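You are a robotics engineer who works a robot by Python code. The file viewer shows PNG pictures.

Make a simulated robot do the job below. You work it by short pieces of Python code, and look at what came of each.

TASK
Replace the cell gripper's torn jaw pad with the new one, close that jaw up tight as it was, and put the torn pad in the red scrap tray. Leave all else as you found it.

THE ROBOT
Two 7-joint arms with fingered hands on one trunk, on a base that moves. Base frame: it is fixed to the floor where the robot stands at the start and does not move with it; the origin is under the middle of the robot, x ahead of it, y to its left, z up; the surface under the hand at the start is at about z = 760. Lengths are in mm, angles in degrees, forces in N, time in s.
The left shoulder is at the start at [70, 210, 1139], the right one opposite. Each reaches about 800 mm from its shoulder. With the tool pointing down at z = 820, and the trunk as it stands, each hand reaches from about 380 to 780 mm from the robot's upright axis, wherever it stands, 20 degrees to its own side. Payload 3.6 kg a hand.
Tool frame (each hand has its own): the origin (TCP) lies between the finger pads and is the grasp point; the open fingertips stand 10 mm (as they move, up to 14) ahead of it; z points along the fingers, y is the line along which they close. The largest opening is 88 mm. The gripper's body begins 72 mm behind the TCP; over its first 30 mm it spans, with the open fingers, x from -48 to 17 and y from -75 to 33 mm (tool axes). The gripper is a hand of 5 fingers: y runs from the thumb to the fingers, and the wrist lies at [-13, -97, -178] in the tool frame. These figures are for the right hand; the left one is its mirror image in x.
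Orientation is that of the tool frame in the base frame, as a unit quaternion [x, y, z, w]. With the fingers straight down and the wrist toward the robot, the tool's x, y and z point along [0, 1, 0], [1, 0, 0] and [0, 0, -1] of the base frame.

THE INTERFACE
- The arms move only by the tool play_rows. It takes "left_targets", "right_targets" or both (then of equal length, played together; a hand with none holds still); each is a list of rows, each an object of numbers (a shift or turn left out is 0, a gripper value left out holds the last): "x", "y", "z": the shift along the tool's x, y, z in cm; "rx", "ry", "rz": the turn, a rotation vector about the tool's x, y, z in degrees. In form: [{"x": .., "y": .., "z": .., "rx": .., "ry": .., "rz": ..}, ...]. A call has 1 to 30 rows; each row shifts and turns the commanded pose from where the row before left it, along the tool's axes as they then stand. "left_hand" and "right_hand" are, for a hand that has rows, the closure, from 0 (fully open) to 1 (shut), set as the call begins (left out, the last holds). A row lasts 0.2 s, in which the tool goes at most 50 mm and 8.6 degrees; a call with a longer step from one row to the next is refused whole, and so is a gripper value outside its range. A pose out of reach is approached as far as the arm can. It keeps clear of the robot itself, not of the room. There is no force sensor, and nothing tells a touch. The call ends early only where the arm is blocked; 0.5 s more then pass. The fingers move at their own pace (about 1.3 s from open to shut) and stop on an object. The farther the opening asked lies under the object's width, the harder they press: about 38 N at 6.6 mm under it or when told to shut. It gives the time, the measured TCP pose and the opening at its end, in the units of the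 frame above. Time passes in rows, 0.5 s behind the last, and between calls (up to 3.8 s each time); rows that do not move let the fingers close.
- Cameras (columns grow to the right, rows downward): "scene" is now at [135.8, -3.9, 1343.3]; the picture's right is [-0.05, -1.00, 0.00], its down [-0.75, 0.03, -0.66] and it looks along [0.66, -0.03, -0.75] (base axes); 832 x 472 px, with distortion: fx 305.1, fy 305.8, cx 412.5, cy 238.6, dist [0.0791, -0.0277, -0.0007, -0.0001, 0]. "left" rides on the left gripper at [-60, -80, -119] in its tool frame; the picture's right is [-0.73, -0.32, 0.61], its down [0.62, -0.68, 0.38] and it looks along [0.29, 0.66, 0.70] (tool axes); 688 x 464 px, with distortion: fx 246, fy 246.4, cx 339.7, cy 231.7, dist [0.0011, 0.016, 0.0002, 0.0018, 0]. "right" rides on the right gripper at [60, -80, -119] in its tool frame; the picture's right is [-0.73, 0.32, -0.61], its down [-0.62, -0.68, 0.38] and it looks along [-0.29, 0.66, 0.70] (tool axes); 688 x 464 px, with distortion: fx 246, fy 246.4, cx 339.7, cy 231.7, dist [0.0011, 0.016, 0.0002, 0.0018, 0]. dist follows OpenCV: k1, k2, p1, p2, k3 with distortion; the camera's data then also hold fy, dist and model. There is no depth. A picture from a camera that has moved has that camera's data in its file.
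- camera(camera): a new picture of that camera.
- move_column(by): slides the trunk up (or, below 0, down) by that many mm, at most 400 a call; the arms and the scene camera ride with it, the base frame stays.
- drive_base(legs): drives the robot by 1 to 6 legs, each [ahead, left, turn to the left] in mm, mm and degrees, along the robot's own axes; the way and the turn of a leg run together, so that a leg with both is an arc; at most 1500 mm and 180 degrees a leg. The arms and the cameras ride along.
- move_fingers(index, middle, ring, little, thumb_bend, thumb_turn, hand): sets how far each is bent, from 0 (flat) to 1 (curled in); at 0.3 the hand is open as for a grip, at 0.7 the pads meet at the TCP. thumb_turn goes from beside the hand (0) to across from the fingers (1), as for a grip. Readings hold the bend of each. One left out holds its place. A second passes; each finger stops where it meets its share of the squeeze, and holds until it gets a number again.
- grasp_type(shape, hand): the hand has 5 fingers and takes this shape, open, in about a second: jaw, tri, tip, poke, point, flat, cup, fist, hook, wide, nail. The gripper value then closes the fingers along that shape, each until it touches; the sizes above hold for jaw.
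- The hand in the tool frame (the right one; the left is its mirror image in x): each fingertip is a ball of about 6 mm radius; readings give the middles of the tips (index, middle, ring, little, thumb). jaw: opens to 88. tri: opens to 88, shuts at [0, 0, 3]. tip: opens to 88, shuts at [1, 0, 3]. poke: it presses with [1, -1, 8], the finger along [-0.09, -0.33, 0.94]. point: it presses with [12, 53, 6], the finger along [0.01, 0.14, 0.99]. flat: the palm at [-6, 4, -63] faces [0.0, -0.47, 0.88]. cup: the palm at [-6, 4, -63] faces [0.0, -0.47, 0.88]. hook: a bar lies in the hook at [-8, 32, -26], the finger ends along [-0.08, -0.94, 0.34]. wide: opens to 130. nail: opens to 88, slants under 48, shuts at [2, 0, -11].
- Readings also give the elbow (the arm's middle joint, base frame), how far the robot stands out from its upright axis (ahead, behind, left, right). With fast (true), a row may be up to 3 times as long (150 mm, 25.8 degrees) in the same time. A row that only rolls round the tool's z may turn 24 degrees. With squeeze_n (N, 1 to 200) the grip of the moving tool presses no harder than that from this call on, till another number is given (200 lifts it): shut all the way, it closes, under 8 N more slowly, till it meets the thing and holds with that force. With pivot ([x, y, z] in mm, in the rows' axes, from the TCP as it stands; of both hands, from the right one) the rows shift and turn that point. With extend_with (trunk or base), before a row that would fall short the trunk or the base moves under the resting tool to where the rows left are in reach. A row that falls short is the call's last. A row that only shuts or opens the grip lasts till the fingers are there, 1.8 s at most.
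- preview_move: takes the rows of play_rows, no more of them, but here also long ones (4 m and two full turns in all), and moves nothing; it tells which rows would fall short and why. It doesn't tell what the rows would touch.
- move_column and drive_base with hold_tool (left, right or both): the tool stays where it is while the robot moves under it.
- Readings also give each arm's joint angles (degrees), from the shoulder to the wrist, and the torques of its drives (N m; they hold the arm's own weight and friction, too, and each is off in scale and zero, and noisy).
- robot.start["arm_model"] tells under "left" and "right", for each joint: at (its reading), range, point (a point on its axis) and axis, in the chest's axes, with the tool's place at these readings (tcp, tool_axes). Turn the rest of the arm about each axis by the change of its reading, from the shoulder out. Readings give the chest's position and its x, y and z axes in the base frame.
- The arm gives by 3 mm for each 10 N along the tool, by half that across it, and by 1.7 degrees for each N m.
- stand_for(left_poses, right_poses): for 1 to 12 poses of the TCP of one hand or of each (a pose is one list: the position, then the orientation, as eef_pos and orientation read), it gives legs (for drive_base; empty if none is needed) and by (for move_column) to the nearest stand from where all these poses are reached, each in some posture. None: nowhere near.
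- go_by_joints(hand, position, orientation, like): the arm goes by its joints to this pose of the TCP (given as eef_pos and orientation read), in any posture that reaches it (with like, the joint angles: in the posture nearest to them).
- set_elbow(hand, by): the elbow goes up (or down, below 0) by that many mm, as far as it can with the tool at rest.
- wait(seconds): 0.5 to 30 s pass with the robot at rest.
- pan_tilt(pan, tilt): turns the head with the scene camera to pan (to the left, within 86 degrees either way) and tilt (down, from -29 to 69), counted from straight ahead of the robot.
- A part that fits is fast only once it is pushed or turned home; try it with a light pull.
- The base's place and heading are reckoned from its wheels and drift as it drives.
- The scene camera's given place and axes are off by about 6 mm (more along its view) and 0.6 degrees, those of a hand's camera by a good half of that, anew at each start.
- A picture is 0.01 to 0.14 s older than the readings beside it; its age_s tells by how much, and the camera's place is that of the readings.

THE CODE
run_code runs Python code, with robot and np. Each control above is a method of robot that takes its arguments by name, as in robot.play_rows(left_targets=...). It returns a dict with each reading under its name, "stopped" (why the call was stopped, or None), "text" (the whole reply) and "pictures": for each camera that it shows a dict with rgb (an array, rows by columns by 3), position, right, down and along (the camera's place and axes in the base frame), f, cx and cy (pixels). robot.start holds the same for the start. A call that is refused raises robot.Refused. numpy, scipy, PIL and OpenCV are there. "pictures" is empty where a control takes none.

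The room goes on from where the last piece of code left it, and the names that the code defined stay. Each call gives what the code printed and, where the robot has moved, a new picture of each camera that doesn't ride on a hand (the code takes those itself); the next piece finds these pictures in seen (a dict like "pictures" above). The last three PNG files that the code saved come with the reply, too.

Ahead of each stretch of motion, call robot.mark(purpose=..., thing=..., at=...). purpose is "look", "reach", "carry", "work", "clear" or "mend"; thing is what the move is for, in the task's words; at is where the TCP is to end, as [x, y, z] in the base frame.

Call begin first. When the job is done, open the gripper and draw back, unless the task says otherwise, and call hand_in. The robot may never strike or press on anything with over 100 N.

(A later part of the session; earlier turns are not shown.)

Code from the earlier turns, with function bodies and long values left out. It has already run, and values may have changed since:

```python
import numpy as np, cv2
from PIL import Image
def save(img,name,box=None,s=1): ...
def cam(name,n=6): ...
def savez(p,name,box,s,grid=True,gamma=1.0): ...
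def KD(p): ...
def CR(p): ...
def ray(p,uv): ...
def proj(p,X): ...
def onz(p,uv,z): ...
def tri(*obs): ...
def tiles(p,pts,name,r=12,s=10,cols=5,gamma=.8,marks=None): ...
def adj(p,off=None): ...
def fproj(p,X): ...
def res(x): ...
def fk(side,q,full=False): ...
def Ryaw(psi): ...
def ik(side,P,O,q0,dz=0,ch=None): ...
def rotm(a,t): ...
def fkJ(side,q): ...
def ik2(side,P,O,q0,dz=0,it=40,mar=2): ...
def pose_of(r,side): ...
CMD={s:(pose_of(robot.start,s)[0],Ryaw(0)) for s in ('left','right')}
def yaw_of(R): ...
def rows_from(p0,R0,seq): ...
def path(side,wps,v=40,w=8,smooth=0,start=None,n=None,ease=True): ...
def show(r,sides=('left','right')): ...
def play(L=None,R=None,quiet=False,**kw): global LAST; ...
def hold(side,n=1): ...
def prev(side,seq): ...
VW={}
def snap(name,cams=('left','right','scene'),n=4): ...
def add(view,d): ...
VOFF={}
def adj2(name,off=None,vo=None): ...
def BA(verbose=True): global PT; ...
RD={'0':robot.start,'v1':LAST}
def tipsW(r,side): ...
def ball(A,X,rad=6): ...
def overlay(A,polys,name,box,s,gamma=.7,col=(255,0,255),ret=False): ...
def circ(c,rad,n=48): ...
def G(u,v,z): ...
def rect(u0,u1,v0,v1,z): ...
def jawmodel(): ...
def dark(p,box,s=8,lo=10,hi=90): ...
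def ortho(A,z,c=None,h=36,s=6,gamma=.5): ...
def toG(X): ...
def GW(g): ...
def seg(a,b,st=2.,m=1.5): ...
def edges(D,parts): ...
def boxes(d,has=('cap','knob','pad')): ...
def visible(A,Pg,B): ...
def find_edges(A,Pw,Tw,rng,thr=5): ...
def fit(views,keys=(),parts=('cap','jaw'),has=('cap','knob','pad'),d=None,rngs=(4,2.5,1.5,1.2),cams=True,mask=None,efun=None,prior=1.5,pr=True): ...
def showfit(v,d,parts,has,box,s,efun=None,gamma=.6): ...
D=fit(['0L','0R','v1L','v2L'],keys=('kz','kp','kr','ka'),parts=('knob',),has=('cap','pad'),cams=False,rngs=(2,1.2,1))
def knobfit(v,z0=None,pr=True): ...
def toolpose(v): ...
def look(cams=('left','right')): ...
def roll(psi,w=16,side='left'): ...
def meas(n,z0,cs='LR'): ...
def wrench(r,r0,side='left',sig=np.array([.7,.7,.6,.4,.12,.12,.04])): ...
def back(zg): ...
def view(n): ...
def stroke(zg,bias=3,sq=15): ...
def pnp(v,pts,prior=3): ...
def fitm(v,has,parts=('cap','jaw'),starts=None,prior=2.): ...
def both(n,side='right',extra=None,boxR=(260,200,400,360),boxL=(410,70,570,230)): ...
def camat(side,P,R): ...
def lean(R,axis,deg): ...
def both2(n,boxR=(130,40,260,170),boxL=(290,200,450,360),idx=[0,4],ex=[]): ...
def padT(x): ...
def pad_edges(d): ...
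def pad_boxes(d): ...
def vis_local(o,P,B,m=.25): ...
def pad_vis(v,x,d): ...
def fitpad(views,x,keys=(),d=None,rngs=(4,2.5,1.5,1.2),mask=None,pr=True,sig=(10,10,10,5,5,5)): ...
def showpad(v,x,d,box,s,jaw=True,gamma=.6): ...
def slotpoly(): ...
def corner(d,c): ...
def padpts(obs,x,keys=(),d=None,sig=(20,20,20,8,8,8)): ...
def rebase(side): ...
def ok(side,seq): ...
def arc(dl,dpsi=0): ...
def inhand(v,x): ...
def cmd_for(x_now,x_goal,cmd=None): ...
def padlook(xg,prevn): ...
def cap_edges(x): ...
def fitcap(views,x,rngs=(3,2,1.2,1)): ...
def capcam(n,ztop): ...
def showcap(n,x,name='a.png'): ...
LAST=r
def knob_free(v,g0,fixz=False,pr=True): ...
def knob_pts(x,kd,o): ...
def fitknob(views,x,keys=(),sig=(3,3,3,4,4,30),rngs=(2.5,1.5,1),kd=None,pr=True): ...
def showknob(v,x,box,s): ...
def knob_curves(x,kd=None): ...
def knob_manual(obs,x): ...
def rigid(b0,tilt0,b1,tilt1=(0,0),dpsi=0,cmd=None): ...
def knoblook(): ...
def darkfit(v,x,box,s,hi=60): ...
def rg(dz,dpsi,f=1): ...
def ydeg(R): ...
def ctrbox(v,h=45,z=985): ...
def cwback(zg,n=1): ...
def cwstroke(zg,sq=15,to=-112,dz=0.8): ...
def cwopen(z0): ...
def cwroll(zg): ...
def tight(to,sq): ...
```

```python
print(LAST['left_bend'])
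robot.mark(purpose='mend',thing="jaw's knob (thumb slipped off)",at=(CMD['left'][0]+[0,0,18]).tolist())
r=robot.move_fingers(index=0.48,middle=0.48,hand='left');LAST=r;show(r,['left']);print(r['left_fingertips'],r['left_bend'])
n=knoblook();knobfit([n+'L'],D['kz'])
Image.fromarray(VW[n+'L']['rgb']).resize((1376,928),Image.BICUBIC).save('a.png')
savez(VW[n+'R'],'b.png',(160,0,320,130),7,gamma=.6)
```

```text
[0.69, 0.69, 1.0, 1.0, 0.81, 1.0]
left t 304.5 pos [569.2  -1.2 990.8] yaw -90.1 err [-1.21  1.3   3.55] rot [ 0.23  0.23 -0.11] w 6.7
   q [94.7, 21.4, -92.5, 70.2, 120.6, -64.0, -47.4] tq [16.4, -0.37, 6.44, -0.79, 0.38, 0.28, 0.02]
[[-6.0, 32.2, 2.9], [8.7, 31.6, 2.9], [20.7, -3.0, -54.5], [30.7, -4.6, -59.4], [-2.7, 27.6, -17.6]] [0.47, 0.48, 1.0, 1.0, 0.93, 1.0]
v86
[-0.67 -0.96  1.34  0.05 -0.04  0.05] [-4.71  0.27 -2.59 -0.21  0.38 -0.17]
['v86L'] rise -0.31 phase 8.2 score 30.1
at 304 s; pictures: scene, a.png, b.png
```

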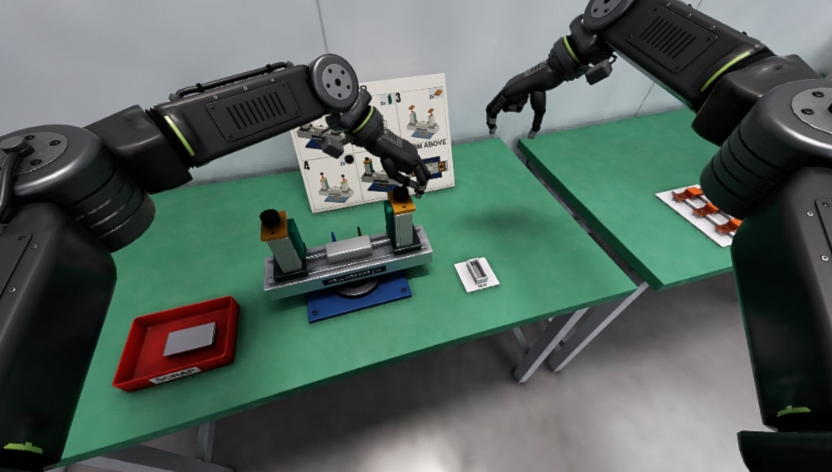

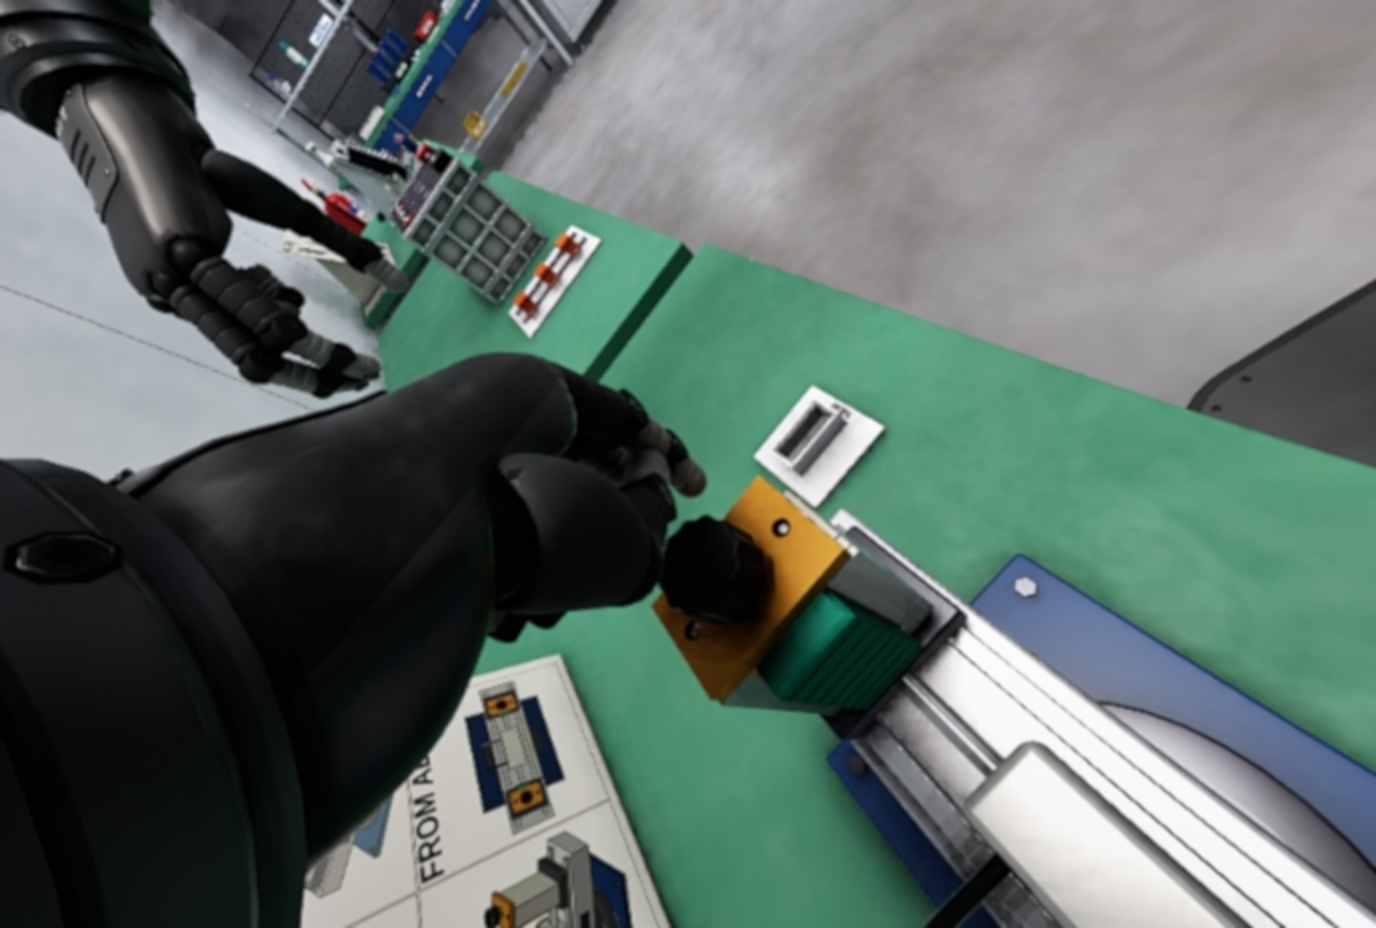

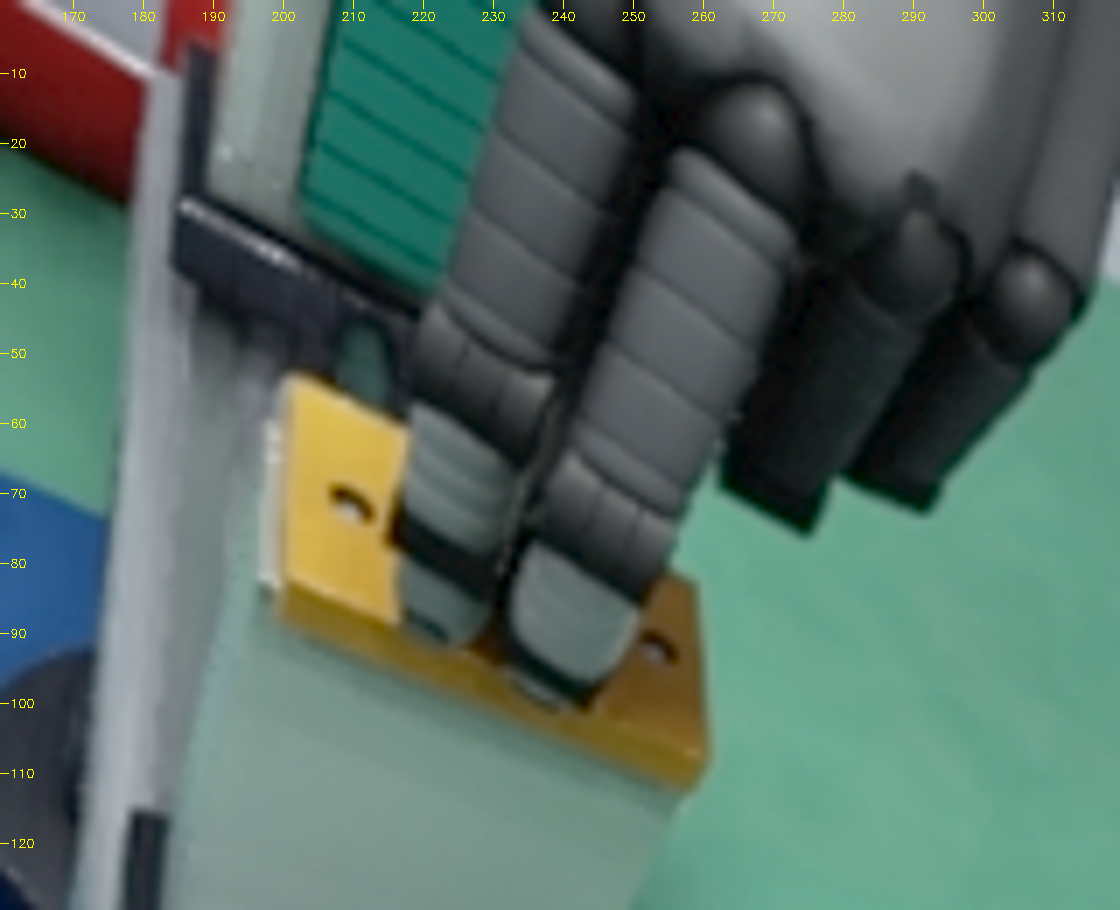

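```python
Pc=np.array([570.6,-2.6,0])
play(L=[(Pc+[0,0,996],Ryaw(-90)),(Pc+[0,0,1005],Ryaw(-88))],quiet=True)
s=path('left',[(Pc+[0,0,1005],Ryaw(-22))],w=8.4);assert ok('left',s)
r=play(L=s,left_hand=0.5);print(r['left_fingertips'],r['left_bend'])
```

```text
left t 307.7 pos [ 569.5   -1.9 1010.4] yaw -22.2 err [-1.1  0.7  5.4] rot [-0.1   0.35 -0.17] w 43.4
   q [118.5, 19.8, -118.4, 95.5, 83.0, -47.3, 60.1] tq [14.95, -0.26, 5.67, -3.1, -0.16, 0.17, 0.02]
[[-6.9, 27.2, 2.5], [6.6, 27.7, 4.2], [20.7, -6.3, -47.0], [29.9, -7.3, -52.6], [0.0, -29.5, 2.2]] [0.5, 0.5, 0.95, 0.96, 0.52, 1.0]
at 308 s; pictures: scene
```

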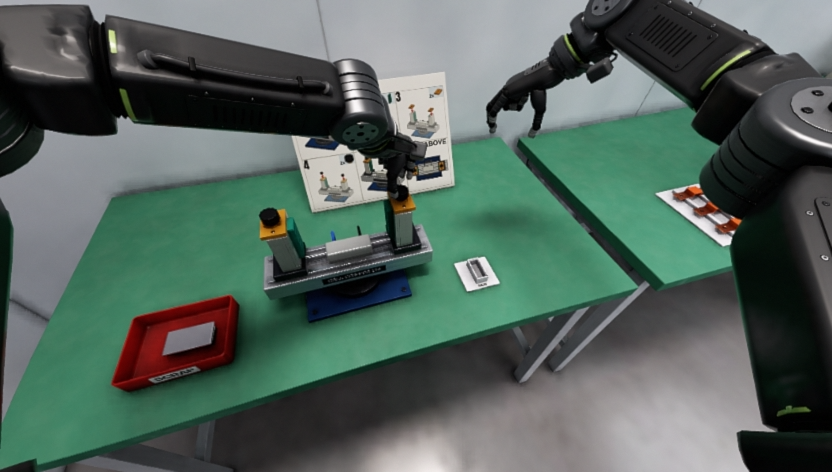

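```python
n=knoblook();a=knobfit([n+'L'],D['kz']-.3);b=knobfit([n+'R'],D['kz']-.3)
p,R=pose_of(LAST,'left')
A=adj2(n+'L');Rc=np.array([A['right'],A['down'],A['along']]).T
Tc=np.array([[-0.73,-0.32,0.61],[0.62,-0.68,0.38],[0.29,0.66,0.70]]).T
def tcp_from(v):
    A=adj2(v);p,R=pose_of(RD[v[:-1]],'left');raw=VW[v]
    R0=np.array([raw['right'],raw['down'],raw['along']]).T;R1=np.array([A['right'],A['down'],A['along']]).T
    return np.array(A['position'])+R1@R0.T@(p-np.array(raw['position']))
for v in ['v2L','v69L','v71L','v73L','v77L','v80L','v81L','v84L','v86L',n+'L']:
    p,R=pose_of(RD[v[:-1]],'left');t=tcp_from(v);print(v,round(yaw_of(R)),toG(p).round(1),toG(t).round(1),'knob in tool',(R.T@(GW([0,0,994])-t)).round(1))
Image.fromarray(np.hstack([showknob(n+c,[0,0,q[1],0,0,q[2]],ctrbox(n+c,50),7) for c,q in zip('LR',(a,b))])).save('a.png')
```

```text
v87
[ 0.78 -0.1   0.52  0.28  0.06  0.1 ] [-4.37 -1.8  -2.5  -0.48  0.33 -0.33]
['v87L'] rise -0.31 phase 8.6 score 40.5
['v87R'] rise -0.53 phase 8.5 score 55.7
v2L -112 [  0.3   0.2 990.6] [ -0.3  -9.  987.7] knob in tool [-5.1 -7.5 -6.3]
v69L 66 [ -0.1   1.  996.2] [ -0.3  10.6 992.3] knob in tool [-6.8 -8.1 -1.7]
v71L -112 [  0.6  -1.1 992.8] [ -0.6 -10.6 989.6] knob in tool [-5.8 -8.8 -4.4]
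v73L -112 [  0.7   0.7 991.4] [ -0.5  -9.6 988.8] knob in tool [-5.2 -8.  -5.3]
v77L -112 [  1.5  -0.3 991. ] [  1.6  -9.4 987.9] knob in tool [-6.8 -6.6 -6.1]
v80L -112 [ -1.5  -0.4 990.7] [ -3.5 -10.7 988.1] knob in tool [ -3.6 -10.7  -5.9]
v81L -24 [ -0.7   2.  989.7] [  8.6   0.1 984.4] knob in tool [-5.4 -6.8 -9.5]
v84L -74 [  1.3   1.6 990.2] [  6.   -6.5 987.9] knob in tool [-5.8 -6.5 -6.2]
v86L -90 [ -1.7   1.  990.8] [  1.2  -8.9 988.2] knob in tool [-3.4 -8.4 -5.7]
v87L -22 [  -1.6    0.3 1010.4] [   7.    -1.2 1007.1] knob in tool [-3.2 -6.3 13.2]
at 308 s; pictures: a.png
```

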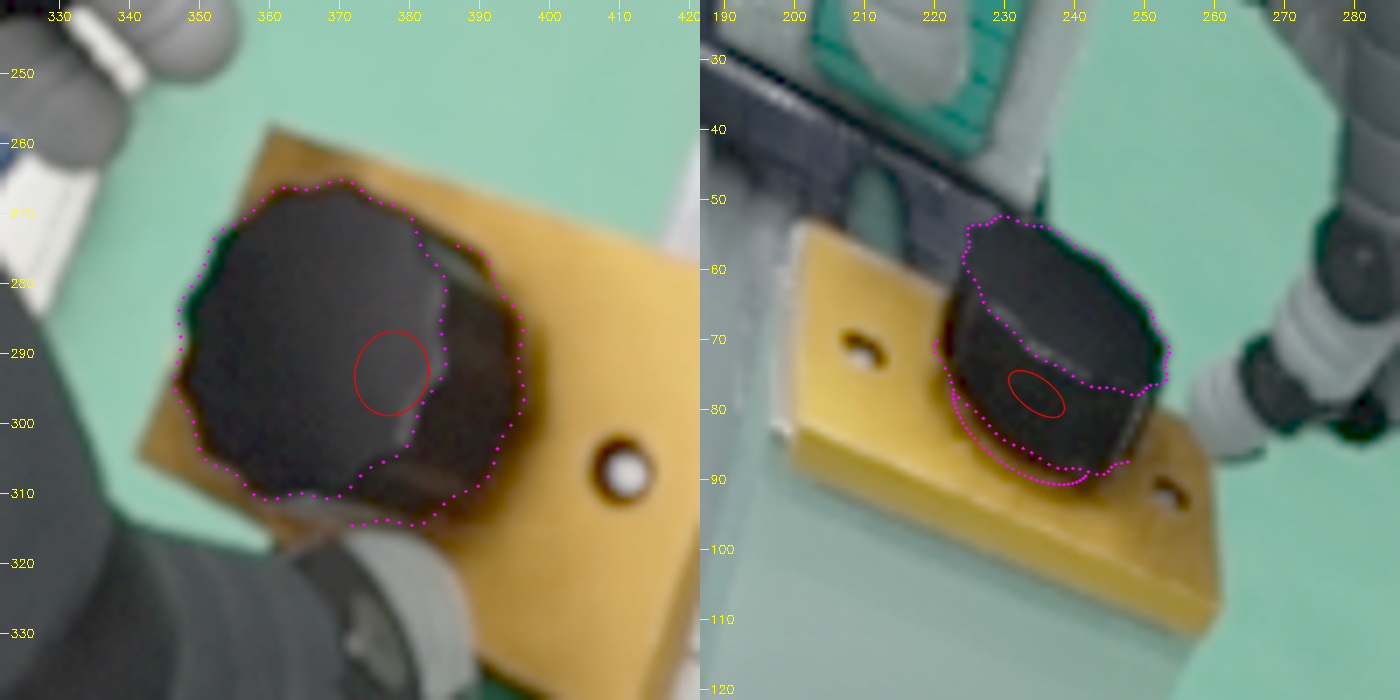

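```python
Pg=np.array([572.0,-2.0,982.5])
robot.mark(purpose='work',thing="jaw's knob (check it is tight)",at=Pg.tolist())
r=play(L=path('left',[(Pg,Ryaw(-20))],v=9),quiet=True);RD['f20']=r
r=play(L=hold('left'),left_hand=1.0,squeeze_n=28);print(r['left_fingertips'])
s=path('left',[(Pg,Ryaw(-38))],w=6,ease=False)
r=play(L=s);print(r['left_fingertips']);wrench(r,RD['f20'])
n=knoblook();a=knobfit([n+'L'],D['kz']-.3);b=knobfit([n+'R'],D['kz']-.3)
Image.fromarray(np.hstack([showknob(n+c,[0,0,q[1],0,0,q[2]],ctrbox(n+c,50),7) for c,q in zip('LR',(a,b))])).save('a.png')
```

```text
left t 310.8 pos [570.7  -1.2 983.6] yaw -20.4 err [-1.3  0.8  1.1] rot [-0.1   0.35 -0.36] w 17.8
   q [116.4, 18.9, -119.8, 95.8, 78.9, -46.9, 65.0] tq [15.24, 1.41, 6.45, -3.65, -0.57, 0.22, 0.02]
[[-8.2, 14.7, 3.0], [11.0, 13.6, 1.3], [21.7, -6.2, -52.0], [29.7, -6.2, -55.7], [0.0, -17.7, 2.5]]
left t 312.1 pos [573.4  -0.9 986. ] yaw -38.2 err [1.4 1.1 3.5] rot [-0.26  0.   -0.15] w 17.8
   q [113.1, 23.0, -117.0, 93.6, 88.3, -39.8, 37.5] tq [14.38, -1.13, 7.63, -1.91, 0.22, 0.98, -0.06]
[[-4.0, 17.0, 3.4], [8.7, 12.7, 2.6], [21.4, -3.8, -54.7], [31.2, -4.6, -59.1], [-5.0, -16.9, 1.8]]
F [-1.7 -2.   2. ] M [-0.21  0.24 -0.41] sd [1.45 1.34 1.29 0.22 0.24 0.14] res [ 0.41 -0.35 -0.2   0.28 -0.09 -0.02  0.01]
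v88
[ 1.94 -0.33  2.39  0.05  0.14  0.07] [-5.09 -1.08 -3.26 -0.47  0.44 -0.15]
['v88L'] rise -0.43 phase 7.5 score 20.7
['v88R'] rise -0.53 phase 8.6 score 44.4
at 312 s; pictures: scene, a.png
```

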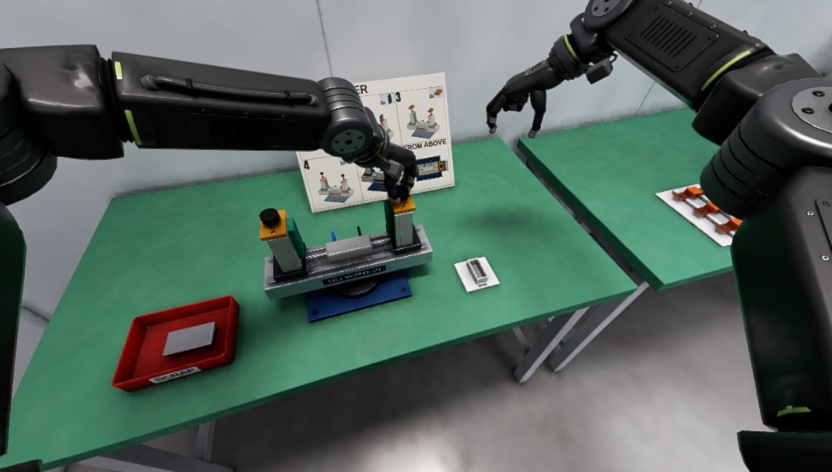

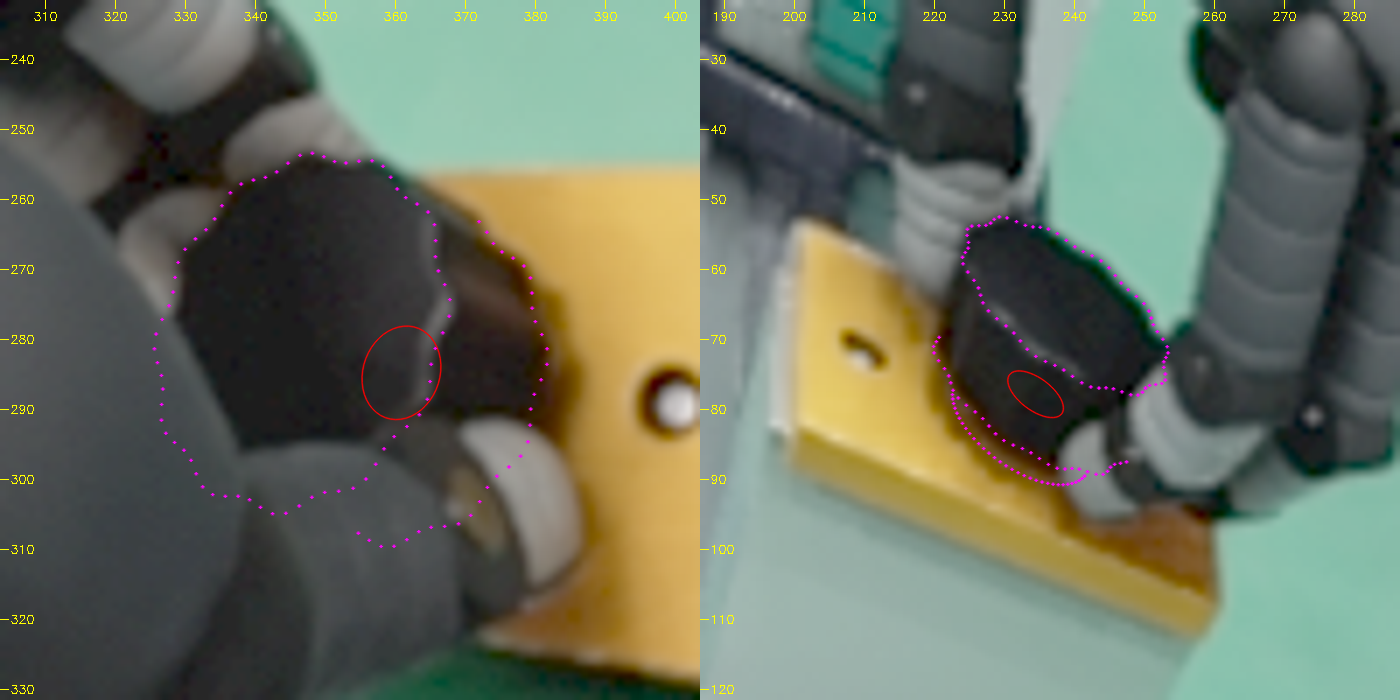

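```python
for v in ['v2','v3','v4']:
    print(v,RD[v]['left_fingertips'],yaw_of(pose_of(RD[v],'left')[1]))
    VOFF.setdefault(v+'L',VOFF['v2L'].copy())
    fit([v+'L'],rngs=(4,2,1.2),pr=False);knobfit([v+'L'],D['kz'])
wrench(RD['v3'],RD['v2']);wrench(RD['v4'],RD['v2'])
Image.fromarray(np.hstack([showknob(v,[0,0,D['kz'],0,0,0],ctrbox(v,40),6) for v in ('v2L','v3L','v4L')])).save('a.png')
```

```text
v2 [[-7.4, 31.3, 3.1], [6.8, 32.1, 2.7], [20.7, -5.9, -47.0], [29.7, -6.8, -52.0], [-0.1, -32.3, 1.7]] -111.90101698811965
['v2L'] rise 0.04 phase 0.1 score 29.8
v3 [[-9.0, 17.0, 3.9], [9.7, 15.8, 3.4], [21.2, -5.8, -51.7], [30.1, -7.1, -57.0], [-1.4, -14.8, 1.7]] -112.01347627538513
['v3L'] rise 0.61 phase 8.0 score 26.5
v4 [[-9.2, 16.4, 3.5], [7.9, 17.8, 2.9], [21.4, -3.7, -55.0], [31.1, -5.2, -58.7], [-1.3, -15.5, 2.3]] -103.89493247694247
['v4L'] rise 0.45 phase 12.8 score 26.8
F [ 1.5 -1.   1.6] M [ 0.15  0.04 -0.07] sd [1.54 1.03 1.09 0.2  0.27 0.16] res [-0.16  0.59  0.16  0.23  0.01  0.02 -0.  ]
F [ 1.1 -1.6  1.9] M [ 0.02 -0.02  0.08] sd [1.5  1.06 1.09 0.21 0.26 0.16] res [ 0.26 -0.09 -0.45 -0.05  0.02  0.   -0.  ]
at 312 s; pictures: a.png
```

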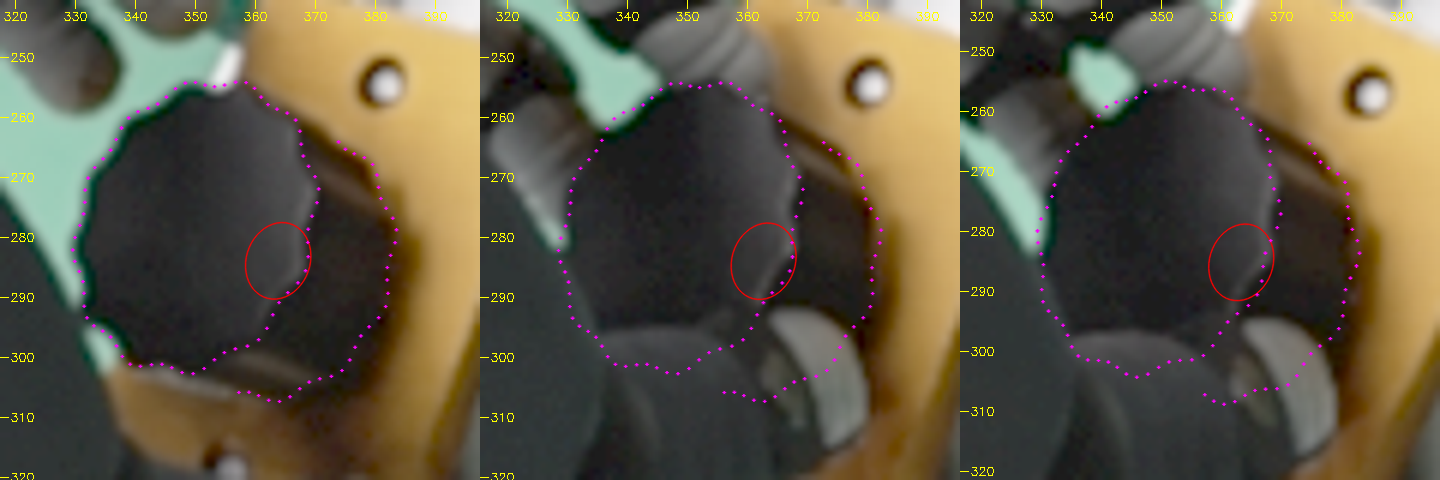

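```python
Pend=G(-70,130,1075)
s=path('left',[(Pg+[0,0,45],Ryaw(-38)),(Pend,Ryaw(-30))],v=35,w=8,smooth=2)
assert ok('left',s)
robot.mark(purpose='clear',thing="jaw's knob",at=Pend.tolist())
play(L=hold('left'),left_hand=0.5,quiet=True)
n=knoblook();a=knobfit([n+'L'],D['kz']-.3);b=knobfit([n+'R'],D['kz']-.3)
r=play(L=s,left_hand=0.0)
n=look(('left','right'))
Image.fromarray(VW[n+'L']['rgb']).resize((1376,928),Image.BICUBIC).save('a.png')
Image.fromarray(VW[n+'R']['rgb']).resize((1376,928),Image.BICUBIC).save('b.png')
```

```text
v89
[ 0.84 -0.24  2.59  0.09  0.02 -0.18] [-5.04 -1.89 -2.54 -0.53  0.43 -0.27]
['v89L'] rise -0.84 phase 7.8 score 25.0
['v89R'] rise -0.68 phase 8.3 score 48.4
left t 316.1 pos [ 471.1  107.7 1079. ] yaw -30.2 err [-0.04  0.79  4.  ] rot [-0.27  0.24 -0.16] w 82.2
   q [133.5, 47.8, -117.1, 121.6, 92.2, -53.1, 45.1] tq [10.91, -2.68, 5.73, -2.46, -0.26, 0.29, 0.0]
at 316 s; pictures: scene, a.png, b.png
```

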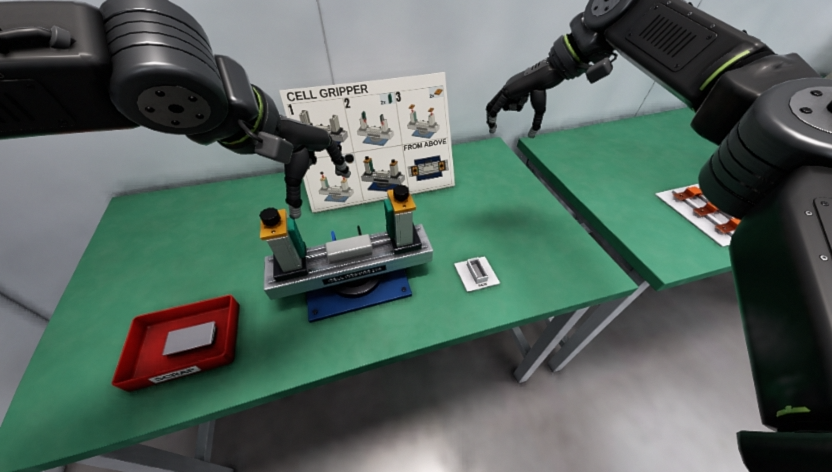

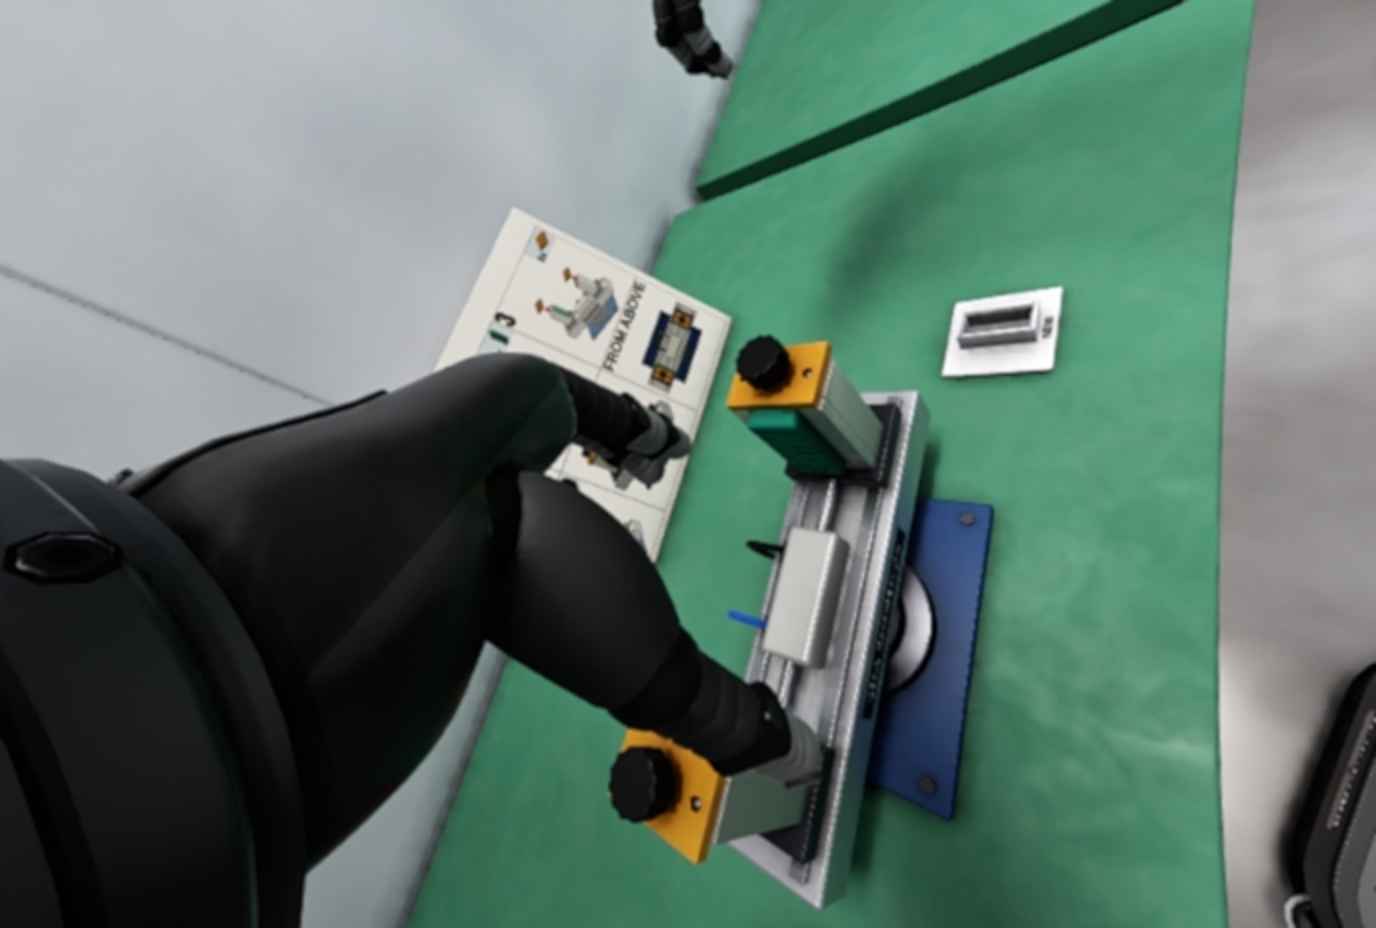

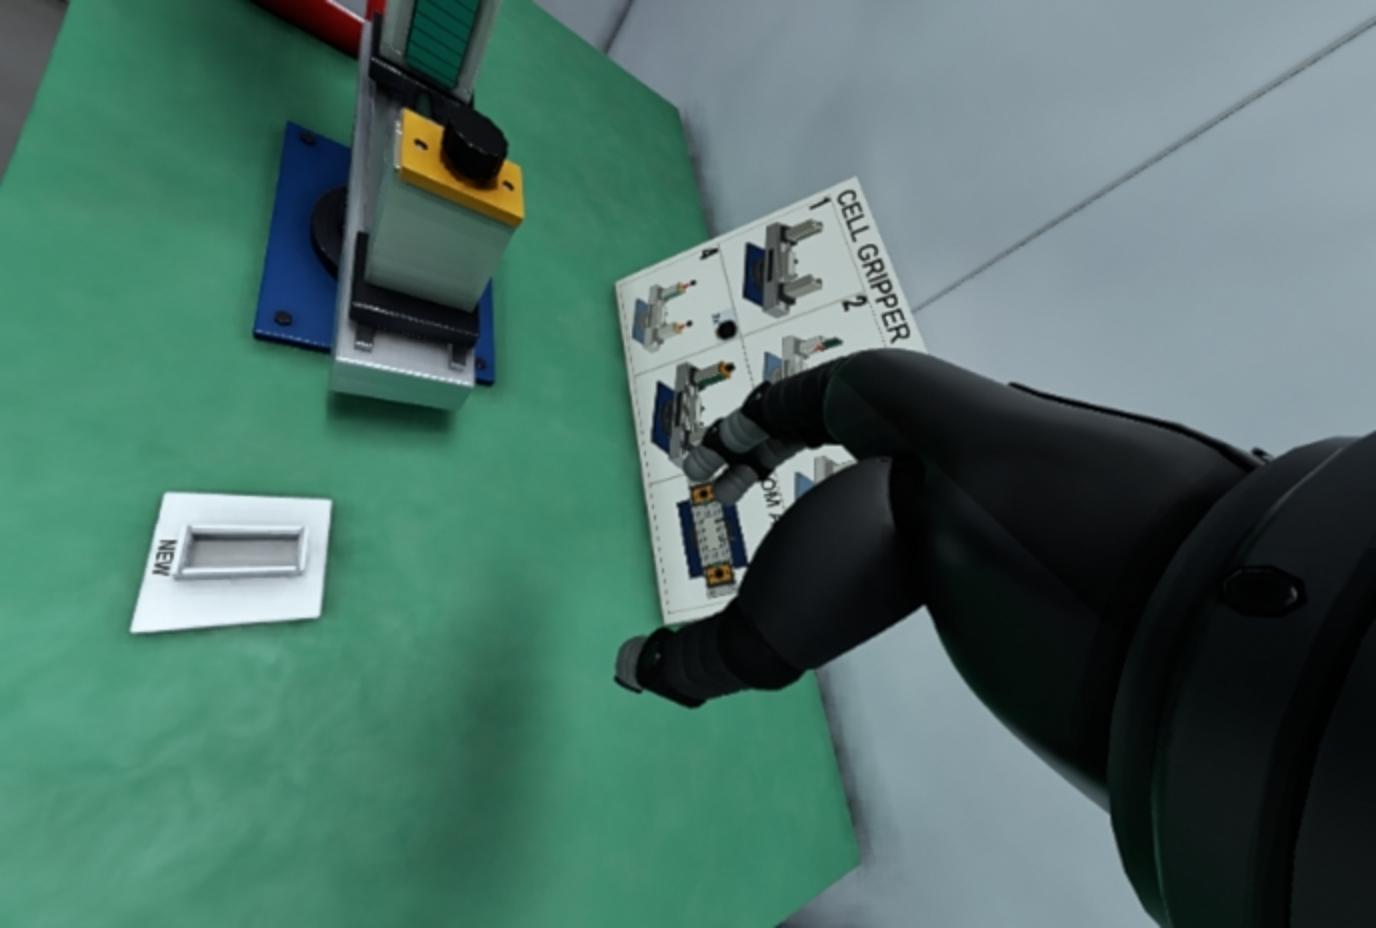

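```python
p0=robot.start['pictures']['scene'];p1=seen['scene']
print(p0['position'],p0['along'],p1['position'],p1['along'])
b=(90,60,560,410)
Image.fromarray(np.hstack([np.array(Image.fromarray(p['rgb']).crop(b).resize((940,700),Image.BICUBIC)) for p in (p0,p1)])).save('a.png')
VOFF[n+'R']=VOFF['v89R'].copy();fit([n+'R'],rngs=(3,2,1.2),pr=False);knobfit([n+'R'],D['kz']-.3)
savez(VW[n+'L'],'b.png',(340,150,480,270),8,grid=False,gamma=.7)
```

```text
[ 135.8   -3.9 1343.3] [ 0.66 -0.03 -0.75] [ 136.6   -3.7 1343.2] [ 0.66 -0.03 -0.75]
['v90R'] rise -0.63 phase 9.2 score 48.1
at 316 s; pictures: a.png, b.png
```

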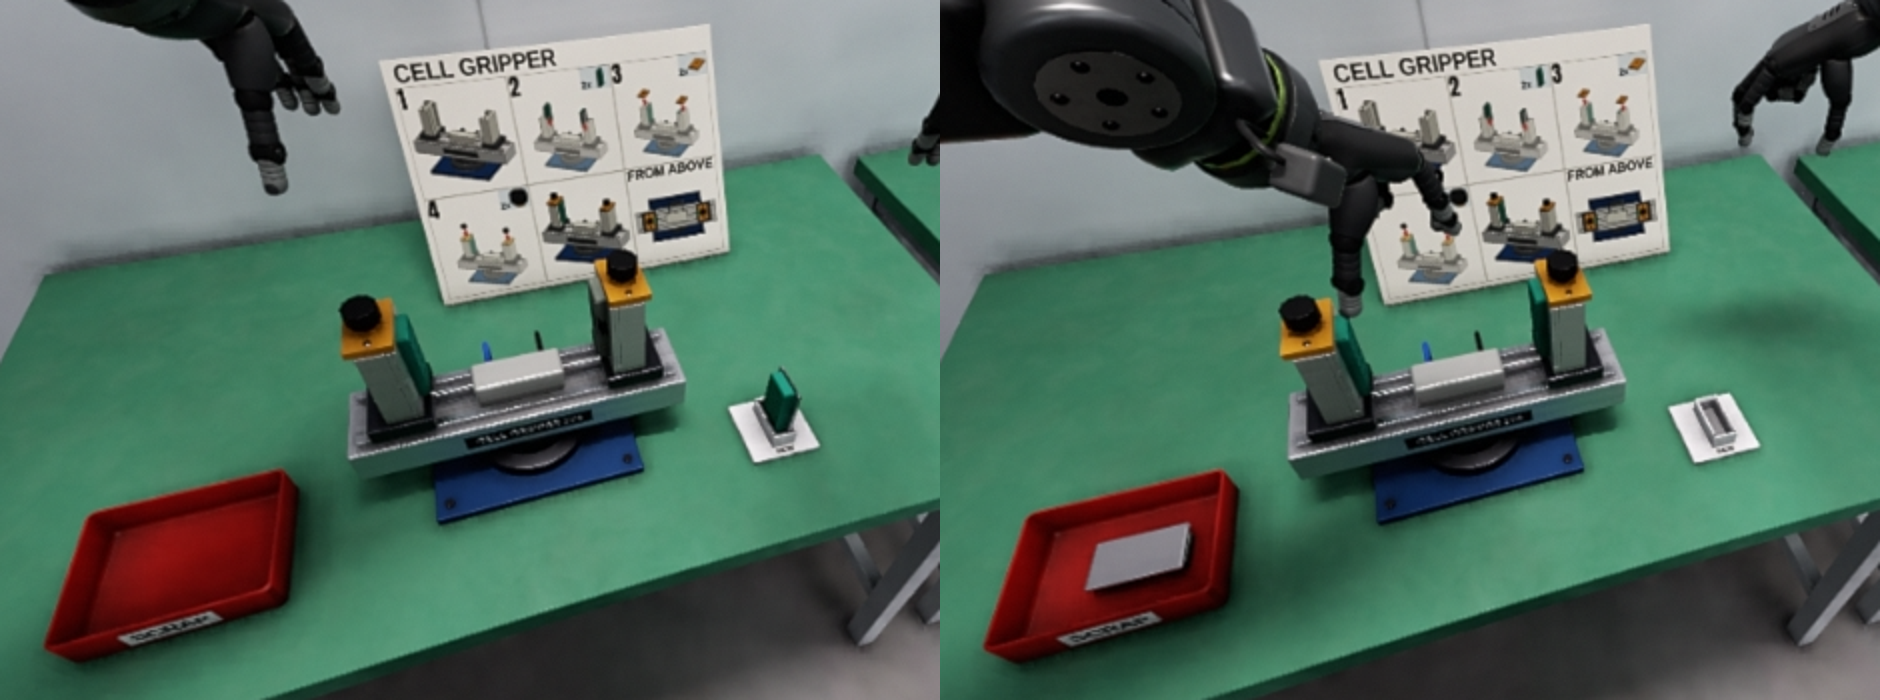

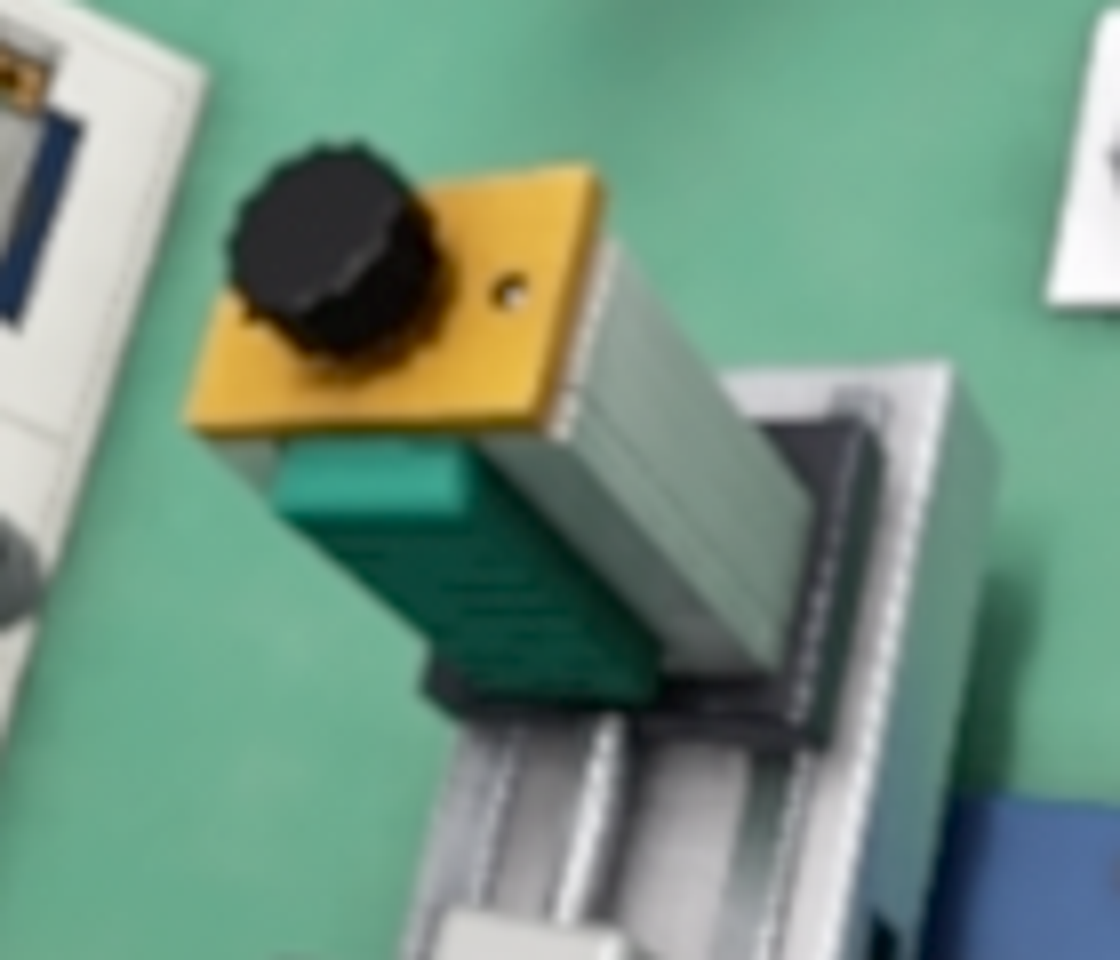

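Request:
hand_in()

```text
Handed in.
```

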